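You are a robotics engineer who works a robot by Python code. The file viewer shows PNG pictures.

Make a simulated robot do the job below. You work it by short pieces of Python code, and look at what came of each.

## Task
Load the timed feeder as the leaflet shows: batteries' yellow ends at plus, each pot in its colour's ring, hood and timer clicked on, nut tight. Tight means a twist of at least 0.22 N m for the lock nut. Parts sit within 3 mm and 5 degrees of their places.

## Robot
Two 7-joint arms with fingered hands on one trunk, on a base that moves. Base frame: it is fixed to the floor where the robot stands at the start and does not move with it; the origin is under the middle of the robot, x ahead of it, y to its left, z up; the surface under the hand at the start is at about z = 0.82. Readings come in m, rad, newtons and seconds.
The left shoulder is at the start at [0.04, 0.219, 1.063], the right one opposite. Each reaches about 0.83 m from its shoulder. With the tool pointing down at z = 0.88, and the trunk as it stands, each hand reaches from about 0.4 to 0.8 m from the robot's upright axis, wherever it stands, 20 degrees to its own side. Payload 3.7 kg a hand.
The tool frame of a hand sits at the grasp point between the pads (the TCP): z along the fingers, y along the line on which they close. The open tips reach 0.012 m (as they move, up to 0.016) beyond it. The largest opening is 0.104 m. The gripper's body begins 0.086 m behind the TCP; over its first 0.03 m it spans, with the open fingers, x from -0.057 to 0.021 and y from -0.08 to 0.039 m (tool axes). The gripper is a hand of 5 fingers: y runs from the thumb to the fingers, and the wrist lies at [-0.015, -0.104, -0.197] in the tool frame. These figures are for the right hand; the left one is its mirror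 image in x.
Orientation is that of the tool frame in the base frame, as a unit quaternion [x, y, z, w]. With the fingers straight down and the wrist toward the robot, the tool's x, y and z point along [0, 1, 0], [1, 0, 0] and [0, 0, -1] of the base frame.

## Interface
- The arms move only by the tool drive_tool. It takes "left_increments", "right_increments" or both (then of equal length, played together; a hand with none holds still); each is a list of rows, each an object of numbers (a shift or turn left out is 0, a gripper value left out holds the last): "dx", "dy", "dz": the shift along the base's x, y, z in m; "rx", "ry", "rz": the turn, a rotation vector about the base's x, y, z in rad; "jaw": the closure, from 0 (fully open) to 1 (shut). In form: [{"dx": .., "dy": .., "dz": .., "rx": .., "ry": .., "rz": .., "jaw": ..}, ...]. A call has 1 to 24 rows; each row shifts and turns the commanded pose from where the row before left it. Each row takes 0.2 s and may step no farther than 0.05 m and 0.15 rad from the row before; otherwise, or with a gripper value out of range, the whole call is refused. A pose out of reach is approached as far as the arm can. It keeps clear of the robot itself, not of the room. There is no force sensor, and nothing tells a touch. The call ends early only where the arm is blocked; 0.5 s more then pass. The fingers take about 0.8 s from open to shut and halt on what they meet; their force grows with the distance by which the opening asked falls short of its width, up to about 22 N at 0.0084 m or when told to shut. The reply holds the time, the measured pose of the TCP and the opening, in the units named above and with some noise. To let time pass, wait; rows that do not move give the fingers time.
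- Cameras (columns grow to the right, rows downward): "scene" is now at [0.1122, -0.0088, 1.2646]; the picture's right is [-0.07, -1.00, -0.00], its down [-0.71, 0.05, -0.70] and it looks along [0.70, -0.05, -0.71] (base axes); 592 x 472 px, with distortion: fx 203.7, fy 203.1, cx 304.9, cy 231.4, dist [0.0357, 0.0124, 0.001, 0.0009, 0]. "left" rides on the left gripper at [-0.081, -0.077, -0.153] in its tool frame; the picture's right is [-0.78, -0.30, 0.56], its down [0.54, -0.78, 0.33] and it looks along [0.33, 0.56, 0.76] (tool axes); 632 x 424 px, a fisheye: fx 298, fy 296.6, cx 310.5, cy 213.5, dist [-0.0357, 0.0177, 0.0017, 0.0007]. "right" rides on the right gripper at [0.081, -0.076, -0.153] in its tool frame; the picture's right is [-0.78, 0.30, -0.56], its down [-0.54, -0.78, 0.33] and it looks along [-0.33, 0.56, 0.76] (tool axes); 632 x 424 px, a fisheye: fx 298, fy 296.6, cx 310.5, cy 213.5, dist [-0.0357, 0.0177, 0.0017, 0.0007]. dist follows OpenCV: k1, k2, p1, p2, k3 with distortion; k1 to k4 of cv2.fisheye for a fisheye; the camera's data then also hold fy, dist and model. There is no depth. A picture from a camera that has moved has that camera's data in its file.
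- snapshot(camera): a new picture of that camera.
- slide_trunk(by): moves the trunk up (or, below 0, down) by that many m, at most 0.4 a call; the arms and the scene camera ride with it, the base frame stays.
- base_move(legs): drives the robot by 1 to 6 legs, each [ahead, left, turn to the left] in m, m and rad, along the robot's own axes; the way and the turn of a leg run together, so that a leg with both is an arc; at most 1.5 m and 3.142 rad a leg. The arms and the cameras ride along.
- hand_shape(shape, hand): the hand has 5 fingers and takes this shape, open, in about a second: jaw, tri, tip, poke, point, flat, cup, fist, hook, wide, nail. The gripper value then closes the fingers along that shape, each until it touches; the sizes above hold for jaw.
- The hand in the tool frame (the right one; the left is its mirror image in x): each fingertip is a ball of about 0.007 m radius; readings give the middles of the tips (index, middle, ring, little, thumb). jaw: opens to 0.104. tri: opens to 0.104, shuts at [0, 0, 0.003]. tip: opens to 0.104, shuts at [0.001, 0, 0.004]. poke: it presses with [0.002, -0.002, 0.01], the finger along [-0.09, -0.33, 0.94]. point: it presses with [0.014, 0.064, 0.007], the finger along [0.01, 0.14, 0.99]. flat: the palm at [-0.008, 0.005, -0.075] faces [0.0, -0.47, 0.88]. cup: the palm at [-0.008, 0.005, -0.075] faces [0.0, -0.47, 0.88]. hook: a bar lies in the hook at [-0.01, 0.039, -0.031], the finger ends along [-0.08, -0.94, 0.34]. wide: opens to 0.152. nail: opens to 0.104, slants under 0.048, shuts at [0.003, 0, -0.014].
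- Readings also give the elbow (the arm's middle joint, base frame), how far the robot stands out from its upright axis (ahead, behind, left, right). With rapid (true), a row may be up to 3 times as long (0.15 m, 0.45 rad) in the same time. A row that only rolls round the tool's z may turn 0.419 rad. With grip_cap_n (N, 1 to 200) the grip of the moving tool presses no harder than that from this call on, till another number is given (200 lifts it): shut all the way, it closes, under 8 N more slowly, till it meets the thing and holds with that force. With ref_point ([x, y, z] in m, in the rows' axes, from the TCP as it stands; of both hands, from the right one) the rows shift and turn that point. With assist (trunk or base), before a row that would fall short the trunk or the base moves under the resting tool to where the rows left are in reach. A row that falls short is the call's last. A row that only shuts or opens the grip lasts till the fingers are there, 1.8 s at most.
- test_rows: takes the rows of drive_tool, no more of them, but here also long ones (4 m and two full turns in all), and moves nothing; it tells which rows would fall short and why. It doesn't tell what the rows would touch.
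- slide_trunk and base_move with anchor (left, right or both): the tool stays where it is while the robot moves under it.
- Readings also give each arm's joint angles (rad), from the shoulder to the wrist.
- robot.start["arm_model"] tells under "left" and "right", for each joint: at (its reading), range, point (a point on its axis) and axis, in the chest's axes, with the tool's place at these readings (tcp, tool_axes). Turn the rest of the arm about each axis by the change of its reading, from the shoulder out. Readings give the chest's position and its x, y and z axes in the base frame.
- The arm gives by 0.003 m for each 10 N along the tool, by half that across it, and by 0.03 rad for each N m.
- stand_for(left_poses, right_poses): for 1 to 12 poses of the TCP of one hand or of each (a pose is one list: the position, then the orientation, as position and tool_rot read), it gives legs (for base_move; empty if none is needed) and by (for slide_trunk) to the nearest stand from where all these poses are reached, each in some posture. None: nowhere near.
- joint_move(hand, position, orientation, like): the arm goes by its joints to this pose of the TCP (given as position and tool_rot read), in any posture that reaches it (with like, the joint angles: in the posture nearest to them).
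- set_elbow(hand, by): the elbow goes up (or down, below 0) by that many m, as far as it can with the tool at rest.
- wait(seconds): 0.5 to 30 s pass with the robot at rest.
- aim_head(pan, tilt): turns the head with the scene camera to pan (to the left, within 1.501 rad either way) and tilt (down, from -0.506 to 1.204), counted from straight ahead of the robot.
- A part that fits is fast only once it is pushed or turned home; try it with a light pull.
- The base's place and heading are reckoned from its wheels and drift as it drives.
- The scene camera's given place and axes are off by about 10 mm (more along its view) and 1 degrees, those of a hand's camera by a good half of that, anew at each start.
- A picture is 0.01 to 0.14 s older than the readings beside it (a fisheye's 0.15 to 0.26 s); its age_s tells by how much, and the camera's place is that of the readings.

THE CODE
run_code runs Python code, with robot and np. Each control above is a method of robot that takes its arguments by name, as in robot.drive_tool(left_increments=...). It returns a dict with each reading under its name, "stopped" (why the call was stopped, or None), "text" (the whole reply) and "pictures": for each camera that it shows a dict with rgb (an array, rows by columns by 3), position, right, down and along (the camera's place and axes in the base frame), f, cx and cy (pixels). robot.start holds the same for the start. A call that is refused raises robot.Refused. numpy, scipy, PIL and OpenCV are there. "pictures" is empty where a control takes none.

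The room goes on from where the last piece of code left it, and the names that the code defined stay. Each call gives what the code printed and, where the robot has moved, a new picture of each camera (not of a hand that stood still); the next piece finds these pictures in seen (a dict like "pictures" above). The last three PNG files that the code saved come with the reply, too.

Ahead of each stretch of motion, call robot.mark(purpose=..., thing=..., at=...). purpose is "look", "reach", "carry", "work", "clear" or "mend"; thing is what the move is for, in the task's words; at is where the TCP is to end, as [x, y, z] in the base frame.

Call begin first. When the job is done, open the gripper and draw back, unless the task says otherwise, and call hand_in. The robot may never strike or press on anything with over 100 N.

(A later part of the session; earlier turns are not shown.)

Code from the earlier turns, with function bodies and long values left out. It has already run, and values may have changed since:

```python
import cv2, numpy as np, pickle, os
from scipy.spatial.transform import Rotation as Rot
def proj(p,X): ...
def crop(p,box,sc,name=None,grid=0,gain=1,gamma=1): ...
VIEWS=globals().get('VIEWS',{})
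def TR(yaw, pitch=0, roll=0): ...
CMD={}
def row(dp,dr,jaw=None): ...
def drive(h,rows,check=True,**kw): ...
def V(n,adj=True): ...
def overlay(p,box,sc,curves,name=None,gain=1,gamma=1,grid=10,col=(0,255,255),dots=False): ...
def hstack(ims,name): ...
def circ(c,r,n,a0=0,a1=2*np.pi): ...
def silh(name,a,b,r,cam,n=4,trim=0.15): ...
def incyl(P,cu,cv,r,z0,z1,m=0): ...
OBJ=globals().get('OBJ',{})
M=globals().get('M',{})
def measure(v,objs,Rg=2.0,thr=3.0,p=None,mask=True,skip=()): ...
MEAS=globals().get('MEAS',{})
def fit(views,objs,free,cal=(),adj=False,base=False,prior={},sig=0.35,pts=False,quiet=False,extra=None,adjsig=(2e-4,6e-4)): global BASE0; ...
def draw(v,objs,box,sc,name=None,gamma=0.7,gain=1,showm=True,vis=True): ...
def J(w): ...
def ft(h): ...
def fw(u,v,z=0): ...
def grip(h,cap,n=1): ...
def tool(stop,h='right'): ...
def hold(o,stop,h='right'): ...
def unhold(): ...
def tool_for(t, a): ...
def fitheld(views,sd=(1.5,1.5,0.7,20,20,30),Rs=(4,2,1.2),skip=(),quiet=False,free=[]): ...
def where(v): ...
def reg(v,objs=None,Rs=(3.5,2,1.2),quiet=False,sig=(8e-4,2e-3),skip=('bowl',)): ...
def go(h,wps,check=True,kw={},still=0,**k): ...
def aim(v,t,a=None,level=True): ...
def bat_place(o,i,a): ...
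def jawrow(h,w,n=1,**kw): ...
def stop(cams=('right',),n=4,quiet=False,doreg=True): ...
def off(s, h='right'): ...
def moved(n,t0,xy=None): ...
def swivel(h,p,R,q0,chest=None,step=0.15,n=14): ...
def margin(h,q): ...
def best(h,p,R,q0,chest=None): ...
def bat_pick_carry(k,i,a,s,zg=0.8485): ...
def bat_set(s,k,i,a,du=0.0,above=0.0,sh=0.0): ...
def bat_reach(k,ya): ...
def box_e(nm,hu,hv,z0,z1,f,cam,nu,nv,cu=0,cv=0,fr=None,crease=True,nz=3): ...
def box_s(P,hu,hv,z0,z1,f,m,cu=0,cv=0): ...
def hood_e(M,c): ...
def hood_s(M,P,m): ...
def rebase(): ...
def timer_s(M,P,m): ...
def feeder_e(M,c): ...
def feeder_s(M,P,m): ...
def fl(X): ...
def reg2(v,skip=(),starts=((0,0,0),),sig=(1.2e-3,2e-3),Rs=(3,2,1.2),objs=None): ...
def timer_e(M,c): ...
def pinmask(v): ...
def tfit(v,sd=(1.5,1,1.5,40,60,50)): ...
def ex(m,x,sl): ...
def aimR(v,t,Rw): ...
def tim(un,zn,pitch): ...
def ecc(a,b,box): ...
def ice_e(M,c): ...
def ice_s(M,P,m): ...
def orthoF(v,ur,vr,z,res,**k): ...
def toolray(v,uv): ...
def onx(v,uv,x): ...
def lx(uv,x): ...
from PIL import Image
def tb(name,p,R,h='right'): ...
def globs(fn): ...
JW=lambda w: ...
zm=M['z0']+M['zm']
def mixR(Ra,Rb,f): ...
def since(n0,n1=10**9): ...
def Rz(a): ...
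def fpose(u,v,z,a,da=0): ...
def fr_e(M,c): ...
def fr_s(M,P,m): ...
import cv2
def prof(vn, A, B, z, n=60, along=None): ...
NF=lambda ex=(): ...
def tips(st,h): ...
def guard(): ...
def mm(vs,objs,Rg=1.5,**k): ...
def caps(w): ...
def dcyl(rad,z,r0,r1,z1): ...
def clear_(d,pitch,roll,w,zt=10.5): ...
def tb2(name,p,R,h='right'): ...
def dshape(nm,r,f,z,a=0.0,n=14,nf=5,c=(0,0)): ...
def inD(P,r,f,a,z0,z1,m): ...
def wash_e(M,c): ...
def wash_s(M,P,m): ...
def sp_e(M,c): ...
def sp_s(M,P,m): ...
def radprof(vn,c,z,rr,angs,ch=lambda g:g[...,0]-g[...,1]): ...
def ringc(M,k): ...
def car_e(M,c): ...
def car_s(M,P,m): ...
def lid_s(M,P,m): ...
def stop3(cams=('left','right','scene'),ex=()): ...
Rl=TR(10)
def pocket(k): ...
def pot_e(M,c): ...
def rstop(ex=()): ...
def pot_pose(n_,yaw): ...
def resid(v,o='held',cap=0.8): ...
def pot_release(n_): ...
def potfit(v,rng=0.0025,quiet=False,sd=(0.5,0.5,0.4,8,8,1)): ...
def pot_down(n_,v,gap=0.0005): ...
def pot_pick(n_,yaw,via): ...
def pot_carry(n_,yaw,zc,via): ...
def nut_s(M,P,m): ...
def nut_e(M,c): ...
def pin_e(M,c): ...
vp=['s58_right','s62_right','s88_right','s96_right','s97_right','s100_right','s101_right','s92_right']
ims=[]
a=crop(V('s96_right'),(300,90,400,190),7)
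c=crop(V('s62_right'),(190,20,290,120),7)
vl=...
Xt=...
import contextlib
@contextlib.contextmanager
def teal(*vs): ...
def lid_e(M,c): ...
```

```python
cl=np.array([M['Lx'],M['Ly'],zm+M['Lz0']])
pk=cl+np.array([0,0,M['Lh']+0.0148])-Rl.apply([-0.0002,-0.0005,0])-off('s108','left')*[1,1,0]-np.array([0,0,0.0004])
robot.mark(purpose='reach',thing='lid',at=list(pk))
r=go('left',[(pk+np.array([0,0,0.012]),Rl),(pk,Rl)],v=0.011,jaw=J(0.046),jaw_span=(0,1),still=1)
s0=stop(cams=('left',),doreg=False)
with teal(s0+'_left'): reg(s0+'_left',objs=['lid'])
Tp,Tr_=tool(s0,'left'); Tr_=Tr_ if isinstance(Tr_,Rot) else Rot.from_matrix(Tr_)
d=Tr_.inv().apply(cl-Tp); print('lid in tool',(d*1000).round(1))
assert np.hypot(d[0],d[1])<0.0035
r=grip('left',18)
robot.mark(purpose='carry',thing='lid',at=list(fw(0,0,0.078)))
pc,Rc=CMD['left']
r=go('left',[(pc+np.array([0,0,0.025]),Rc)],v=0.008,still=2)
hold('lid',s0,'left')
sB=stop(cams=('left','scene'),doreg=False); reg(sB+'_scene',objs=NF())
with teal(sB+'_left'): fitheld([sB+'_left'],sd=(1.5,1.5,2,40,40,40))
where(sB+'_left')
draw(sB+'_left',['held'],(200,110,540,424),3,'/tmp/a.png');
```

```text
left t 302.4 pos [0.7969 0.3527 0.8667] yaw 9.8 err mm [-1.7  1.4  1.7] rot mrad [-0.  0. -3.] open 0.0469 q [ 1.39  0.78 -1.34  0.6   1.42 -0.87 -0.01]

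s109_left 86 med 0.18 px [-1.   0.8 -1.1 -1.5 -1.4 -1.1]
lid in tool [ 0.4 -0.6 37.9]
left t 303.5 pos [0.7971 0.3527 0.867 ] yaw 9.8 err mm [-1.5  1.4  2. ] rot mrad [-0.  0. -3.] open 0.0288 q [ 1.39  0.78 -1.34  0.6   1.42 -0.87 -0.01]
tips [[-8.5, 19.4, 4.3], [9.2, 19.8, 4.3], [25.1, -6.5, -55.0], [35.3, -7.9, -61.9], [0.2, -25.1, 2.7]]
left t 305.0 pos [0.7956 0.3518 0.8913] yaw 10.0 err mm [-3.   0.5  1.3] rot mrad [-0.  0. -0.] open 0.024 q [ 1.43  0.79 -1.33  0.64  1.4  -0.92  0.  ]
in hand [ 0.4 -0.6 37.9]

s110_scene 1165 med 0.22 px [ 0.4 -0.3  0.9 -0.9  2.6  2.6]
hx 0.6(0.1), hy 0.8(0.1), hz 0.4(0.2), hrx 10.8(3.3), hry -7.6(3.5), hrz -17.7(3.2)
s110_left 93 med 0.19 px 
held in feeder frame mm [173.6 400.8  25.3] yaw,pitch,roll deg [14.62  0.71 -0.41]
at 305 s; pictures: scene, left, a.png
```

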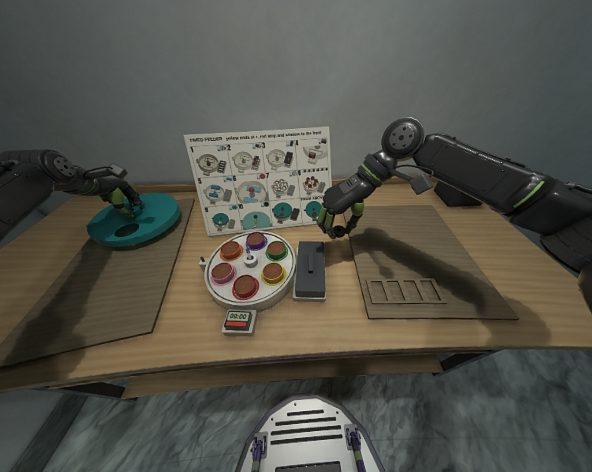

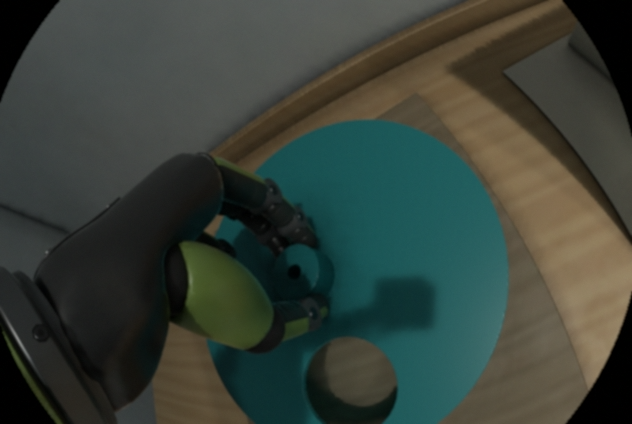

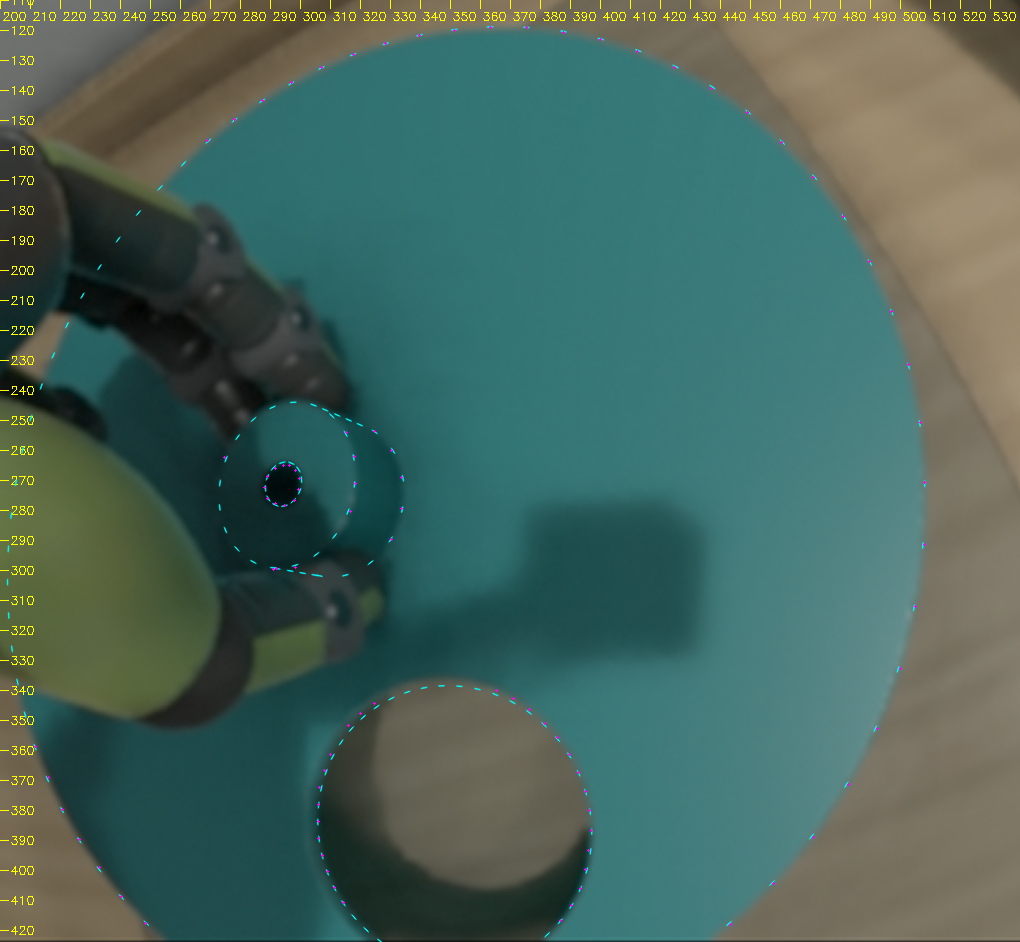

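```python
rebase()
pt,Rt=tool_for(fw(0,0,0.0805),M['fa']-0.003); pt=pt-np.array([-0.0018,0.0013,0.0012])
pc,Rc=CMD['left']; print(pt)
wps=[(pc+np.array([-0.05,-0.01,0.04]),mixR(Rc,Rt,0.1)),(np.array([0.655,0.28,0.968]),mixR(Rc,Rt,0.4)),(np.array([0.597,0.10,0.975]),mixR(Rc,Rt,0.85)),(np.array([pt[0],pt[1]+0.004,0.975]),Rt),(pt,Rt)]
r=go('left',wps,v=0.032,w=0.1,vend=0.22,still=2)
s=stop3(); v=s+'_left'
with teal(v): fitheld([v],sd=(1,1,1,30,30,30))
where(v)
with teal(s+'_scene',s+'_right'): fitheld([s+'_scene',s+'_right'],sd=(2,2,0.7,8,8,15))
where(v)
a=draw(s+'_scene',['held','feeder','pin'],(185,205,335,340),6); b=draw(s+'_right',['held','feeder','pin'],(230,50,430,210),6)
Image.fromarray(a).save('/tmp/a.png');Image.fromarray(b).save('/tmp/b.png')
```

```text
[ 0.58576729 -0.03210607  0.94455503]
left t 310.2 pos [ 0.5842 -0.031   0.9462] yaw -4.8 err mm [-1.6  1.1  1.6] rot mrad [ 0. -2.  2.] open 0.0235 q [ 1.54  0.78 -1.46  2.18  0.97 -1.49  1.31]

s111_left 119 med 0.21 px [-0.2 -1.  -0.2 -0.9  2.2  1.7]

s111_right 305 med 0.26 px [ 0.4  0.4 -0.8 -1.8 -1.2  5.2]

s111_scene 404 med 0.21 px [-0.4 -0.4  1.1 -2.1  0.4  4.5]
hx -0.7(0.1), hy -0.4(0.2), hz -0.2(0.2), hrx 4.1(3.4), hry -33.1(3.7), hrz 2.6(8.6)
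s111_left 72 med 0.13 px 
held in feeder frame mm [-0.9 -1.8 80.4] yaw,pitch,roll deg [-0.19  0.24 -1.98]
hx 0.8(0.2), hy -1.1(0.1), hz 0.4(0.2), hrx -2.1(2.0), hry -28.8(1.5), hrz 81.6(3.9)
s111_scene 127 med 0.29 px 
s111_right 143 med 0.18 px 
held in feeder frame mm [-1.7 -0.3 79.7] yaw,pitch,roll deg [-4.71 -0.14 -1.66]
at 310 s; pictures: scene, left, a.png, b.png
```

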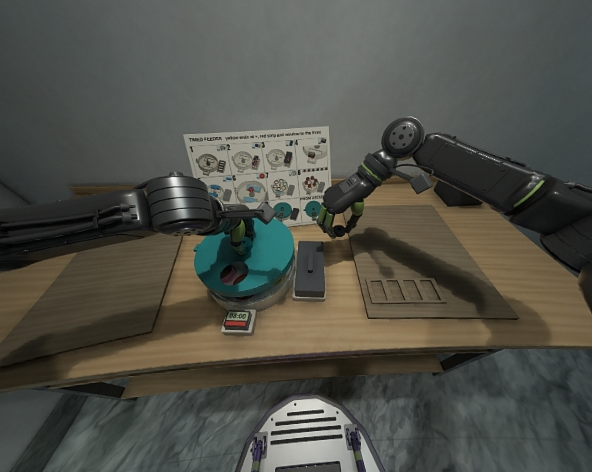

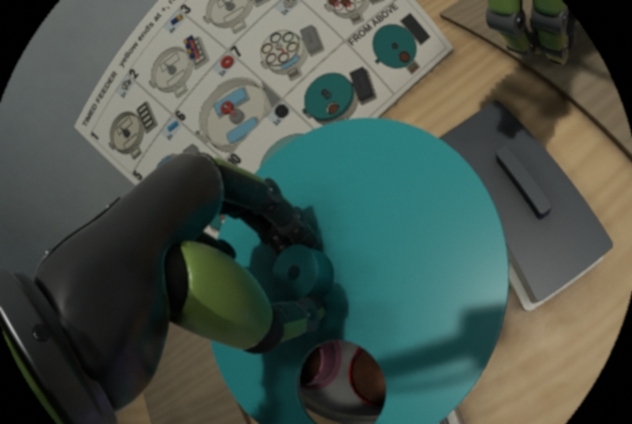

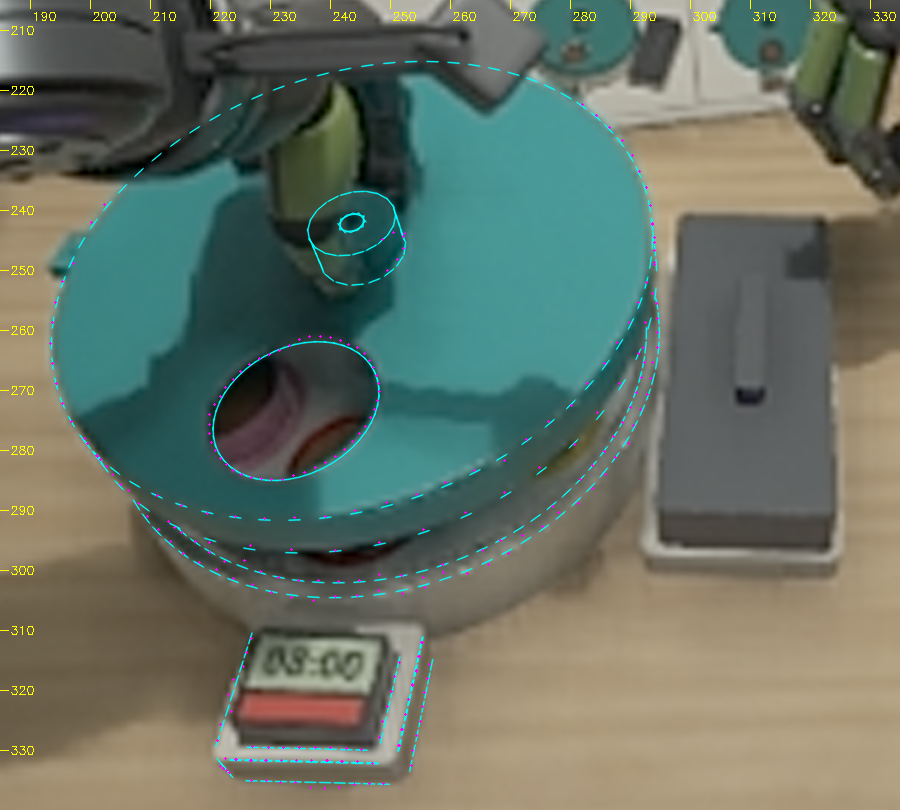

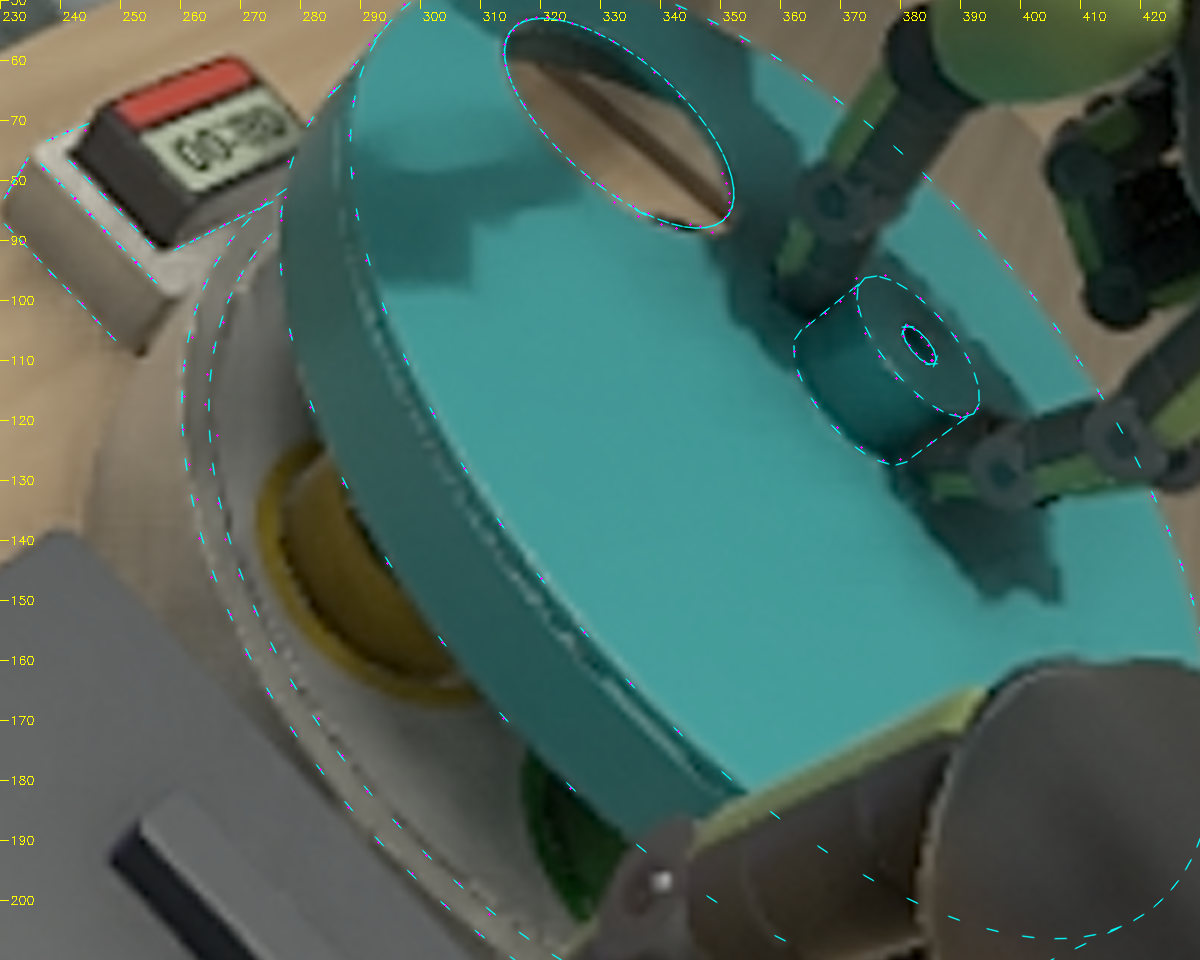

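```python
rebase()
with teal(v): fitheld([v],sd=(1,1,1,30,30,30))
where(v)
with teal(v,s+'_scene',s+'_right'): fitheld([v,s+'_scene',s+'_right'],sd=(1,1,1,30,30,30))
where(v)
draw(v,['held'],(200,110,540,424),3,'/tmp/a.png')
print(ecc('s108_scene','s111_scene',(195,135,325,170)))
print(V(s+'_scene')['position'],V(s+'_right')['position'])
```

```text
hx -1.5(0.1), hy 1.0(0.1), hz -0.5(0.2), hrx 6.2(3.3), hry -3.7(3.4), hrz 4.9(3.4)
s111_left 96 med 0.20 px 
held in feeder frame mm [-0.7 -1.9 80.3] yaw,pitch,roll deg [-4.99  0.19 -1.9 ]
hx -1.1(0.1), hy 0.3(0.1), hz -0.5(0.1), hrx -3.1(1.5), hry -4.5(1.2), hrz 7.9(2.3)
s111_left 83 med 0.28 px 
s111_scene 128 med 0.40 px 
s111_right 141 med 0.16 px 
held in feeder frame mm [-1.4 -1.4 80.3] yaw,pitch,roll deg [-5.17 -0.34 -1.89]
(array([-0.36, -0.34]), 0.986)
[ 0.25894964 -0.15478628  1.30742523] [ 0.53303451 -0.34032008  1.10247775]
at 310 s; pictures: a.png
```

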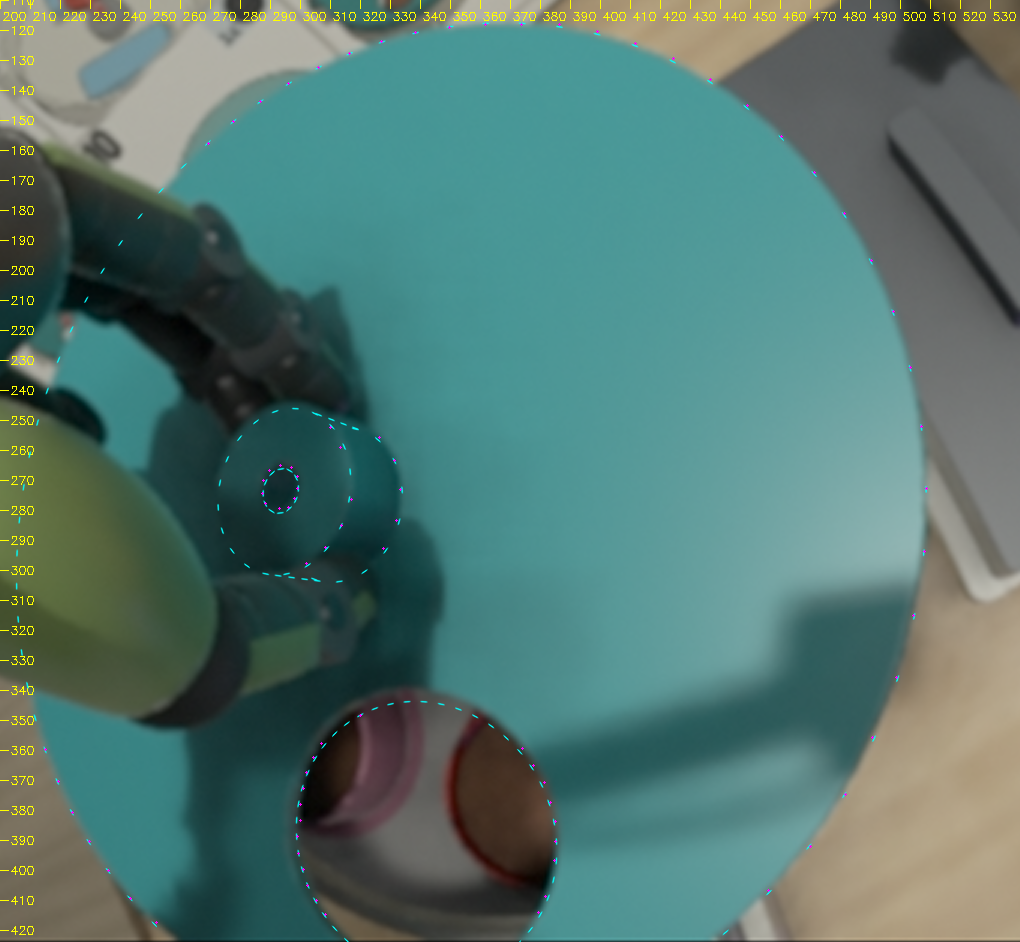

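```python
rebase()
pa,Ra=aim(v,fw(0.0,-0.0004,0.0775),M['fa']-0.004,level=True)
pc,Rc=CMD['left']; print((pa-pc)*1000,np.degrees((Ra*Rc.inv()).as_rotvec()))
r=go('left',[(pa,Ra)],v=0.003,w=0.022,still=2)
def lidmeas():
    s=stop3(); v=s+'_left'; out=[]
    with teal(s+'_scene',s+'_right'): fitheld([s+'_scene',s+'_right'],sd=(2,2,1.5,15,15,30),quiet=True)
    out.append(where(v))
    rebase()
    with teal(v): fitheld([v],sd=(1.5,1.5,1,30,30,30),quiet=True)
    out.append(where(v)); rebase()
    return s,v,out
s,v,out=lidmeas()
draw(s+'_right',['held','feeder','pin'],(230,50,430,210),6,'/tmp/b.png');
```

```text
[ 1.6770722  -0.37934439 -2.83372471] [1.92490283 0.06545479 4.94321201]
left t 311.9 pos [ 0.5868 -0.0319  0.9446] yaw -0.0 err mm [-0.6  0.6  2.9] rot mrad [-5. -5. -1.] open 0.0243 q [ 1.55  0.72 -1.47  2.16  0.94 -1.58  1.4 ]

s112_left 114 med 0.22 px [-0.1 -0.6 -0.1 -0.7  1.6 -0.2]

s112_right 314 med 0.22 px [ 0.6  0.6 -0.2 -2.9 -0.8  4.9]

s112_scene 417 med 0.20 px [-0.4 -0.4  1.1 -1.9  0.6  4.3]
held in feeder frame mm [ 1.4 -0.8 78.5] yaw,pitch,roll deg [ 2.7  -0.22  0.03]
held in feeder frame mm [ 2.3 -1.  78.4] yaw,pitch,roll deg [2.54 0.3  0.23]
at 312 s; pictures: scene, left, b.png
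```

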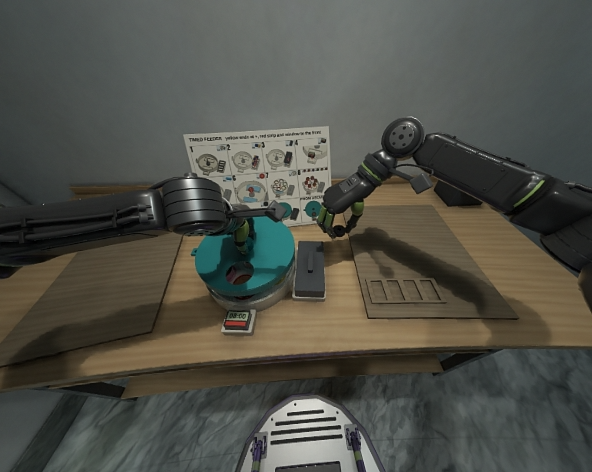

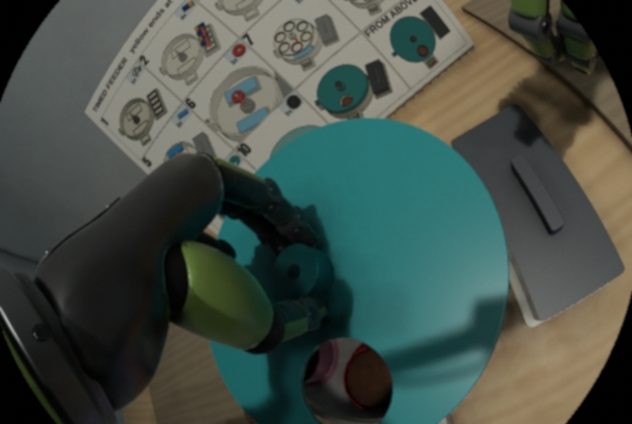

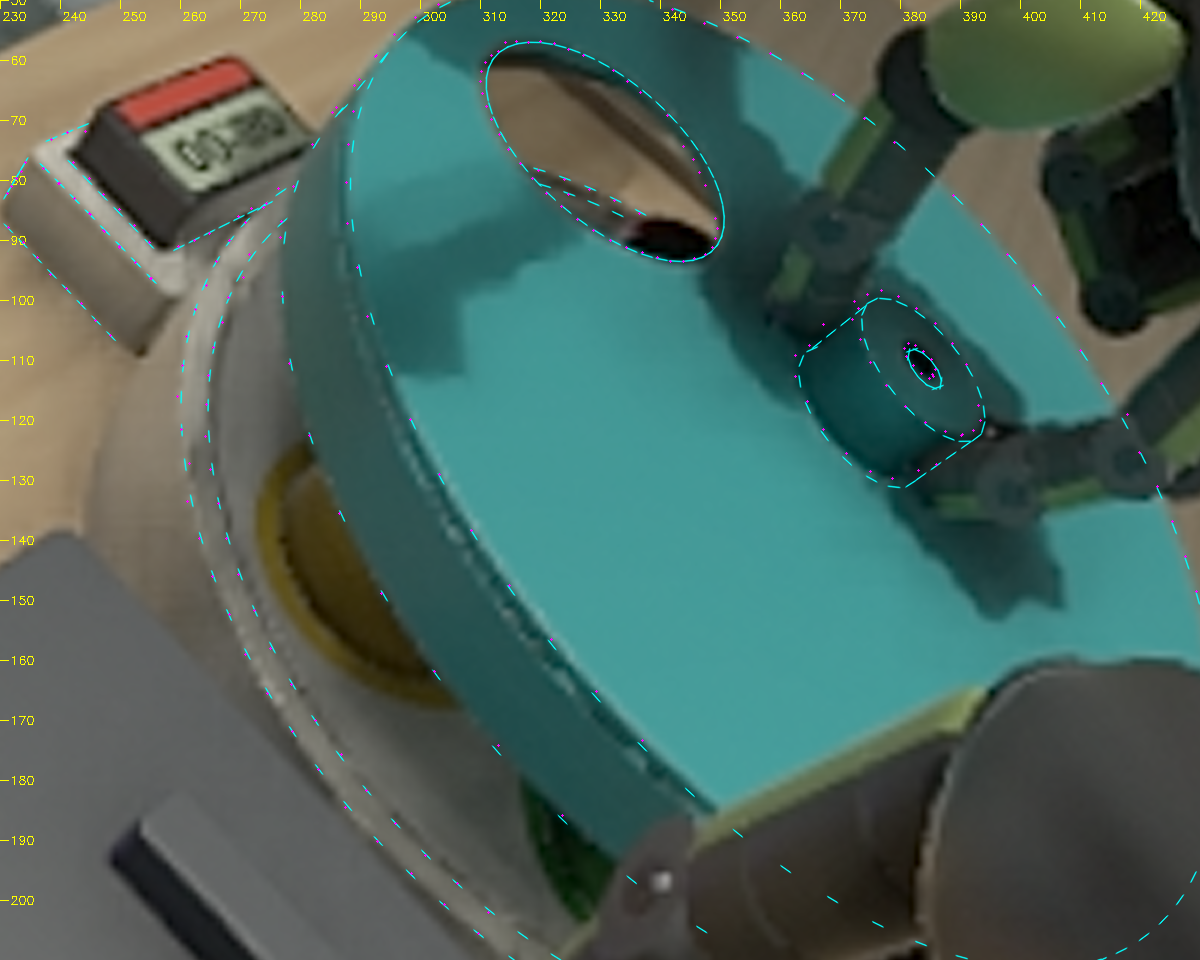

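```python
s,v,out=lidmeas()
print(VIEWS['s111_left'].get('mixed'),VIEWS['s112_left'].get('mixed'),VIEWS[v].get('mixed'))
ft('left')
```

```text
s113_left 117 med 0.22 px [-0.1 -0.5 -0.1 -1.1  1.5 -0.3]

s113_right 316 med 0.22 px [ 0.5  0.6 -0.2 -2.7 -1.   5. ]

s113_scene 416 med 0.20 px [-0.4 -0.4  1.1 -2.   0.6  4.3]
held in feeder frame mm [ 1.4 -0.7 78.5] yaw,pitch,roll deg [ 2.77 -0.2   0.06]
held in feeder frame mm [ 2.3 -1.1 78.3] yaw,pitch,roll deg [2.51 0.33 0.15]
True True True
tips [[-7.9, 19.3, 3.9], [9.1, 19.8, 4.0], [25.3, -4.8, -66.6], [37.2, -6.6, -69.6], [0.2, -22.0, 3.0]]
at 312 s; pictures: none, as the robot has not moved
```

```python
def lidaim(out,v,tgt,wl=0.35,gain=(1,1,1),ygain=1.0):
    p_=out[0][0]*(1-wl)+out[1][0]*wl
    e=out[0][1].as_euler('ZYX')*(1-wl)+out[1][1].as_euler('ZYX')*wl
    d=(np.array(tgt)-p_)*gain; d=fw(*d)-fw(0,0,0)
    return d,(-0.004-e[0])*ygain
d,dy=lidaim(out,v,(0,0,0.0765),gain=(0.85,0.9,1),ygain=0.8); print(d*1000,np.degrees(dy))
n_=5; wts=np.array([0.1,0.25,0.3,0.25,0.1])
r=drive('left',[row(d*w_,[0,0,dy*w_]) for w_ in wts]+[row([0,0,0],[0,0,0])]*2)
s,v,out=lidmeas()
```

```text
[-1.397407    0.87165749 -1.92521219] -2.326909559993845
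left t 313.4 pos [ 0.5833 -0.0323  0.9418] yaw -2.1 err mm [-2.7 -0.7  2. ] rot mrad [-5. -2.  3.] open 0.0243 q [ 1.54  0.74 -1.47  2.17  0.94 -1.55  1.36]

s114_left 114 med 0.21 px [ 0.3  0.4 -0.9  0.3  0.8  2.3]

s114_right 297 med 0.24 px [ 0.5  0.6 -0.4 -2.4 -1.3  5.4]

s114_scene 406 med 0.21 px [-0.4 -0.4  1.2 -1.9  0.6  4.5]
held in feeder frame mm [-0.6  0.2 75.7] yaw,pitch,roll deg [0.8  0.13 0.07]
held in feeder frame mm [-0.2 -0.1 75.6] yaw,pitch,roll deg [0.64 0.43 0.35]
at 313 s; pictures: scene
```

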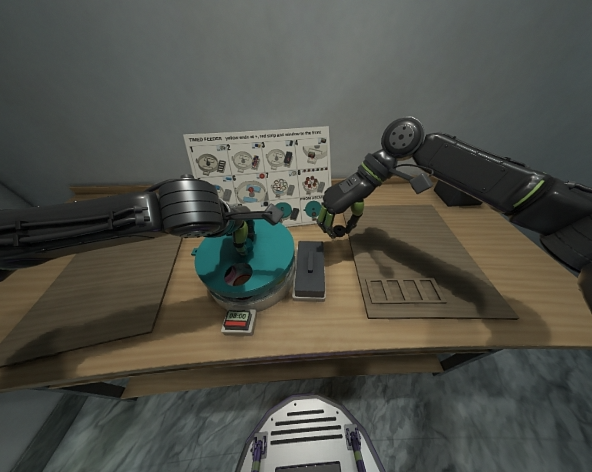

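```python
d,dy=lidaim(out,v,(0,0,0.0687),gain=(0.7,0.7,1),ygain=0.9); print(d*1000,np.degrees(dy))
wz=np.array([0.1,0.2,0.25,0.25,0.2]); wxy=np.array([0.7,0.3,0,0,0])
r=drive('left',[row(d*[a_,a_,b_],[0,0,dy*w_]) for a_,b_,w_ in zip(wxy,wz,wts)]+[row([0,0,0],[0,0,0])]*2)
s,v,out=lidmeas()
```

```text
[ 0.32217492 -0.10335222 -6.99137282] -0.8769861157424975
left t 314.9 pos [ 0.5845 -0.0308  0.9346] yaw -3.1 err mm [-1.9  0.9  1.8] rot mrad [-6.  3.  1.] open 0.0243 q [ 1.53  0.75 -1.48  2.17  0.93 -1.53  1.34]

s115_left 112 med 0.22 px [-0.3  0.1 -0.5 -0.7  1.8  2.5]

s115_right 300 med 0.23 px [ 0.4  0.5 -0.4 -2.  -1.2  5.3]

s115_scene 389 med 0.22 px [-0.4 -0.5  1.2 -1.7  0.7  4.1]
held in feeder frame mm [-0.8  0.5 68.9] yaw,pitch,roll deg [-0.3   0.38  0.03]
held in feeder frame mm [-0.4  0.5 68.8] yaw,pitch,roll deg [-0.17  0.8   0.22]
at 315 s; pictures: scene, left
```

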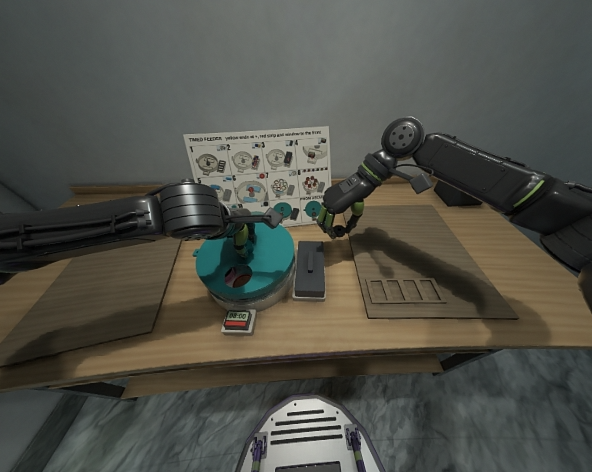

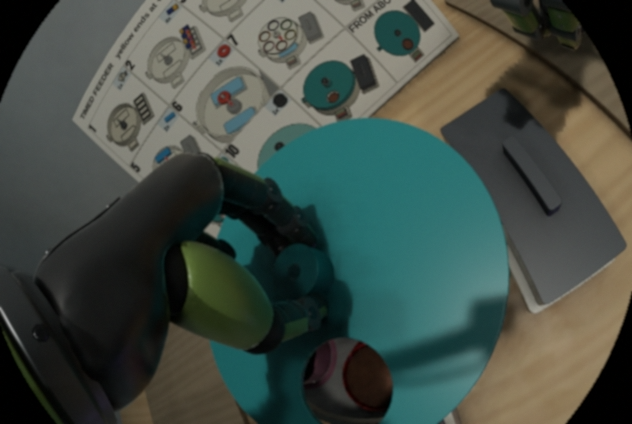

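```python
pc,Rc=CMD['left']
r=go('left',[(pc+np.array([0.0003,-0.0003,-0.017]),Rc)],v=0.0035,still=2)
s,v,out=lidmeas()
draw(s+'_scene',['held','pin'],(185,215,305,315),8,'/tmp/a.png');
```

```text
left t 316.8 pos [ 0.5838 -0.0302  0.9186] yaw -3.1 err mm [-2.9  1.8  2.8] rot mrad [-6.  3.  1.] open 0.024 q [ 1.51  0.75 -1.52  2.17  0.89 -1.5   1.36]

s116_left 117 med 0.27 px [ 0.3 -0.8 -0.4  0.3  1.6  3.5]

s116_right 301 med 0.25 px [ 0.4  0.2 -0.4 -1.4 -1.8  5.9]

s116_scene 341 med 0.21 px [-0.9 -0.6  1.3 -1.8 -0.1  4.8]
held in feeder frame mm [-0.3 -0.1 51.8] yaw,pitch,roll deg [0.65 0.11 0.12]
held in feeder frame mm [-0.  -0.1 52.2] yaw,pitch,roll deg [0.69 0.63 0.53]
at 317 s; pictures: scene, left, a.png
```

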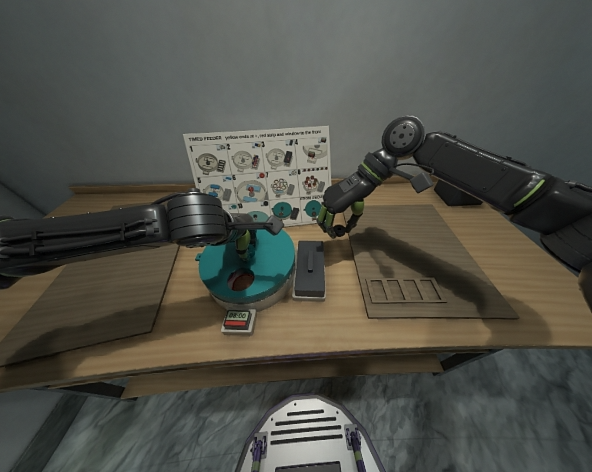

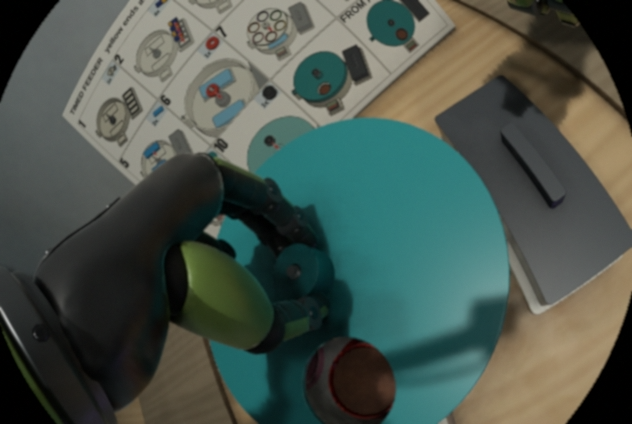

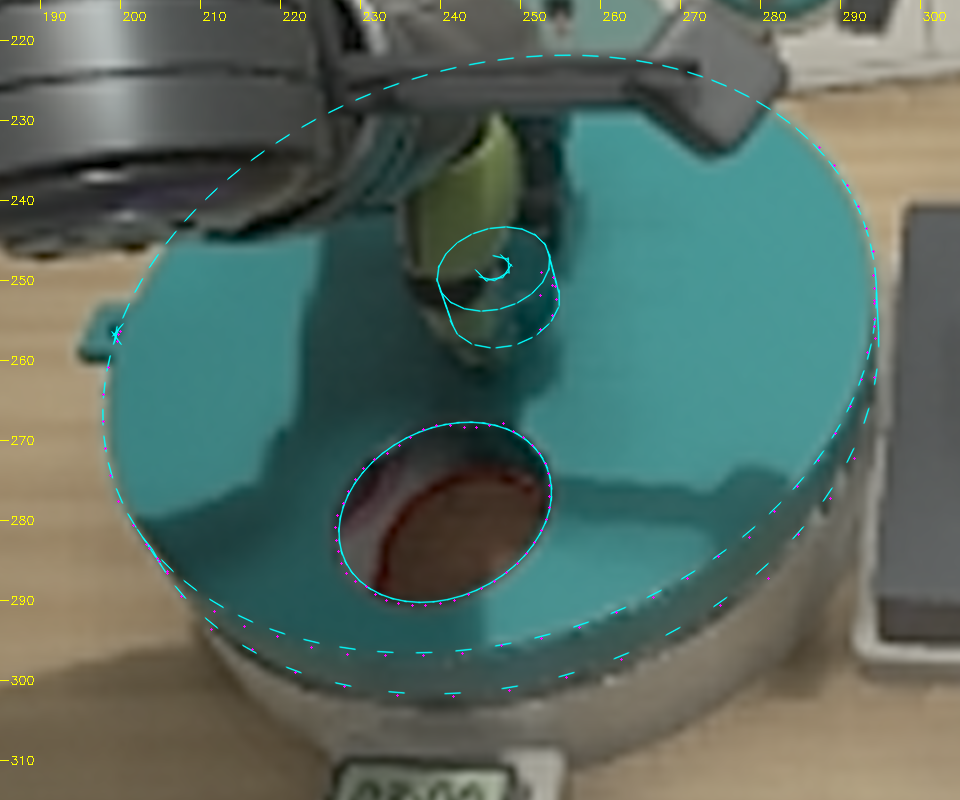

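```python
pc,Rc=CMD['left']
r=go('left',[(pc+np.array([0.0,0.0,-0.0128]),Rc)],v=0.003,still=2)
s,v,out=lidmeas()
draw(s+'_scene',['held','pin'],(185,215,305,315),8,'/tmp/a.png'); crop(V(s+'_right'),(230,50,430,210),6,'/tmp/b.png');
```

```text
left t 318.7 pos [ 0.5863 -0.0306  0.9064] yaw -2.9 err mm [-0.4  1.4  3.4] rot mrad [-4. -3.  4.] open 0.0214 q [ 1.49  0.75 -1.53  2.17  0.86 -1.49  1.38]

s117_left 123 med 0.22 px [-0.3  0.5  0.  -1.1  3.  -1.7]

s117_right 276 med 0.25 px [ 0.2  0.1 -0.1 -1.6 -2.9  5.9]

s117_scene 332 med 0.22 px [-0.7 -0.2  0.9 -2.3  0.   4.3]
held in feeder frame mm [ 0.2  0.4 41.7] yaw,pitch,roll deg [ 0.04 -0.22  0.03]
held in feeder frame mm [ 1.   0.3 41.7] yaw,pitch,roll deg [0.23 0.74 0.15]
at 319 s; pictures: scene, left, a.png, b.png
```

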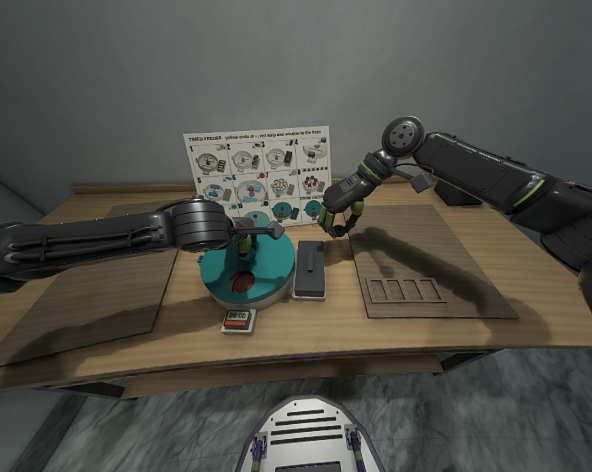

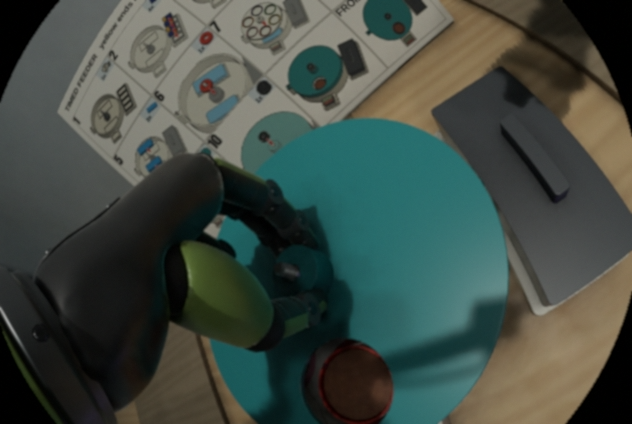

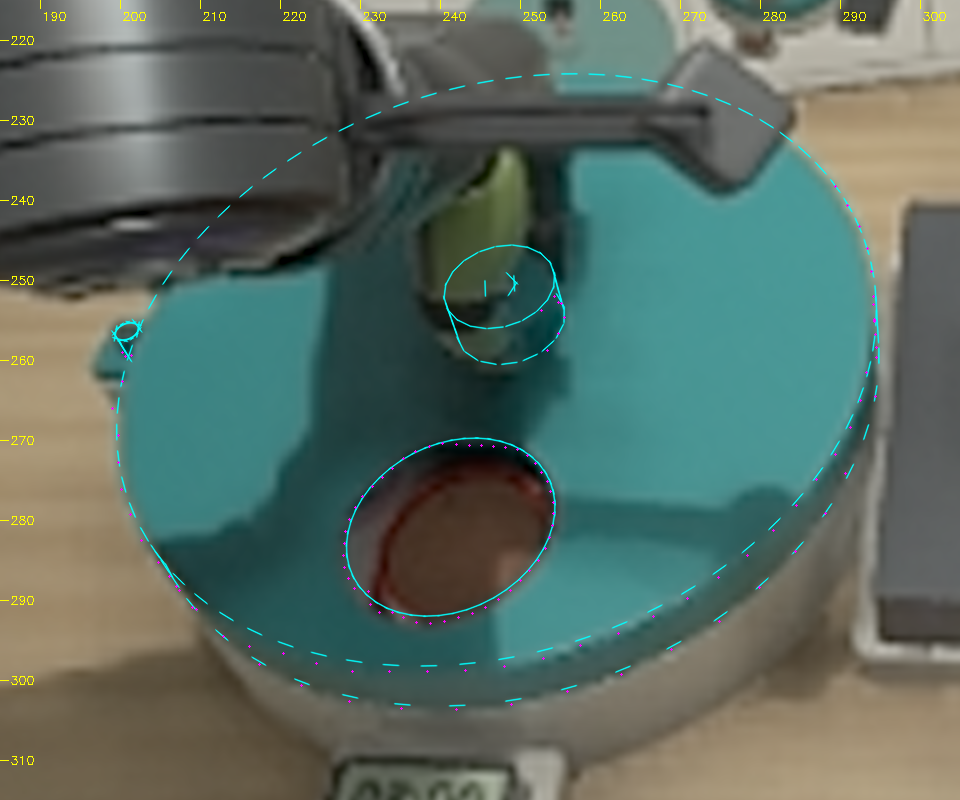

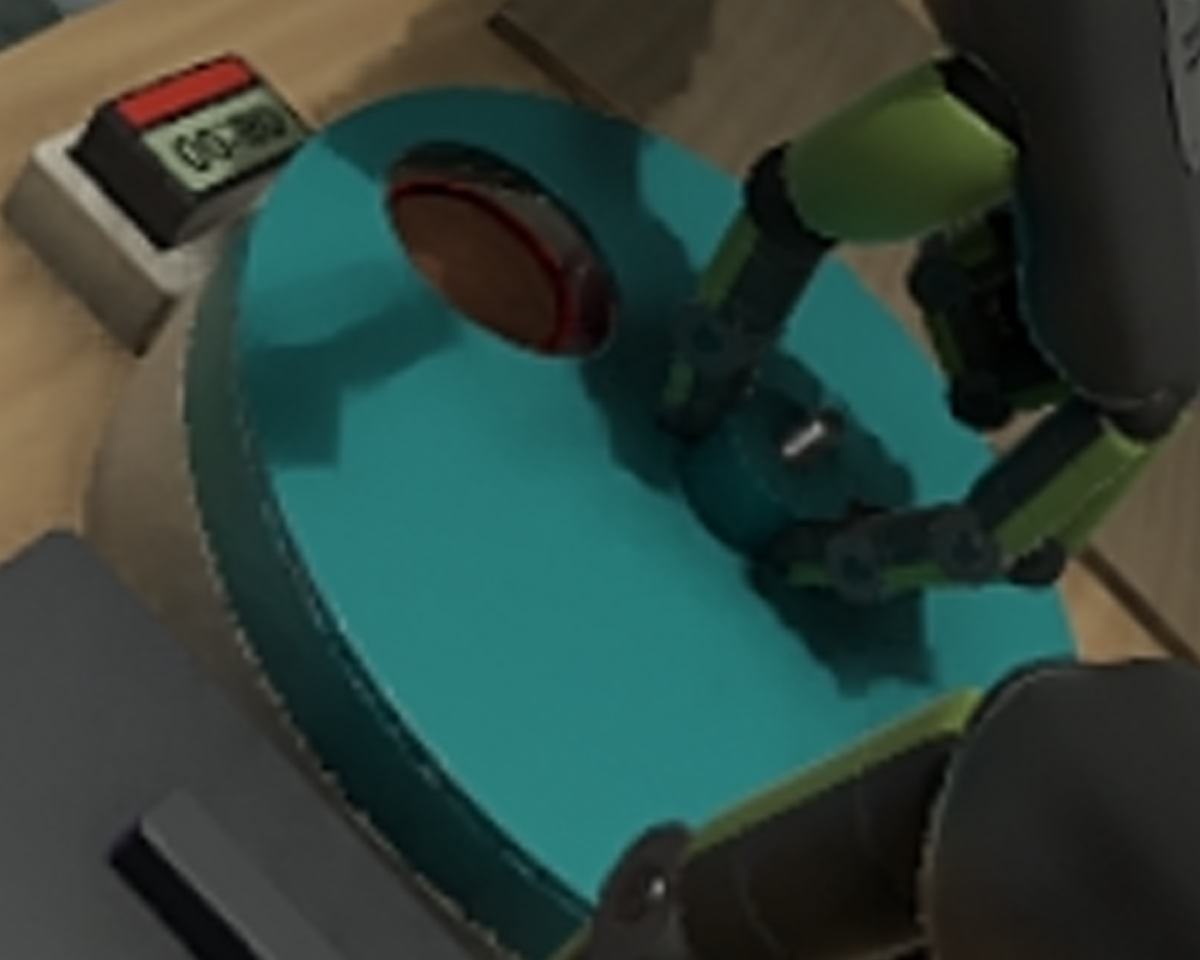

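```python
pc,Rc=CMD['left']
prest=np.array([0.55,0.235,0.935]); Rrest=TR(-76)
tb2('rest',prest,Rrest,'left')
robot.mark(purpose='clear',thing='lid',at=list(prest))
r=drive('left',[row([0,0,0.001],[0,0,0]),row([0,0,0],[0,0,0],J(0.048))],grip_cap_n=200)
unhold()
pc,Rc=CMD['left']
r=go('left',[(pc+np.array([0,0,0.045]),Rc),(np.array([0.572,0.08,0.96]),TR(-30)),(prest,Rrest)],v=0.035,w=0.125,jaw=0.0,jaw_span=(0.4,1),vstart=0.4,still=2)
M.update(iLu=0.,iLv=0.,iLz=0.0417,iLa=0.0)
n0=int([x for x in VIEWS if x.endswith('left')][-1].split('_')[0][1:])+1
OBJ['inlid']=dict(pose=fpose('iLu','iLv','iLz','iLa'),edges=lid_e,solid=lid_s,views=since(n0))
s=stop3(ex=('inlid',)); vs=[s+'_'+c_ for c_ in('left','right','scene')]
for Rg in (2,1.2):
    mm(vs,NF(),Rg,skip=('bowl','ro','ri')); fit(vs,NF(),['iLu','iLv','iLz','iLa','Lz','Lh'],adj=True,adjsig=(0.0008,0.002),quiet=Rg>1.3)
uv=proj(V(vs[0]),fw(0,0,0.07)[None])[0].astype(int)
draw(vs[0],['inlid','spindle','pin'],(uv[0]-110,max(0,uv[1]-70),uv[0]+130,uv[1]+110),5,'/tmp/a.png')
draw(vs[1],['inlid','spindle','pin'],(250,60,420,200),7,'/tmp/b.png');
```

```text
rest ('margin 0.67 (j5)', [1.72, 1.38, -1.7, 1.57, 2.19, -1.32, -1.2], 'elbow z 1.127', array([0.97, 1.18]))
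left t 320.4 pos [ 0.5842 -0.0313  0.9063] yaw -3.1 err mm [-2.5  0.7  2.3] rot mrad [-6.  3.  1.] open 0.0456 q [ 1.49  0.75 -1.53  2.17  0.86 -1.48  1.37]
left t 323.8 pos [0.5472 0.2366 0.9363] yaw -75.7 err mm [-2.8  1.6  1.3] rot mrad [-8.  1.  4.] open 0.1039 q [ 1.37  1.38 -1.3   1.58  2.13 -1.38 -1.18]

s118_left 279 med 0.29 px [-1.6  1.9  0.5 -2.5 -0.7  1.3]

s118_right 282 med 0.25 px [ 0.9 -0.7  1.2 -0.7 -4.3  5.5]

s118_scene 368 med 0.26 px [-0.5 -0.2  0.8 -1.9  0.3  3.6]
iLu -0.2(0.1), iLv 0.8(0.1), iLz 42.6(0.2), iLa -3.8(2.0), Lz 40.0(0.2), Lh 22.2(0.2)
s118_left 430 med 0.22 px [-1.9  2.   2.3  0.5 -1.3  1.8]
s118_right 400 med 0.25 px [ 1.1 -0.8  1.2 -0.5 -3.6  5.5]
s118_scene 515 med 0.23 px [-1.2 -0.6  1.2 -1.4 -0.6  3.9]
at 324 s; pictures: scene, right, left, a.png, b.png
```

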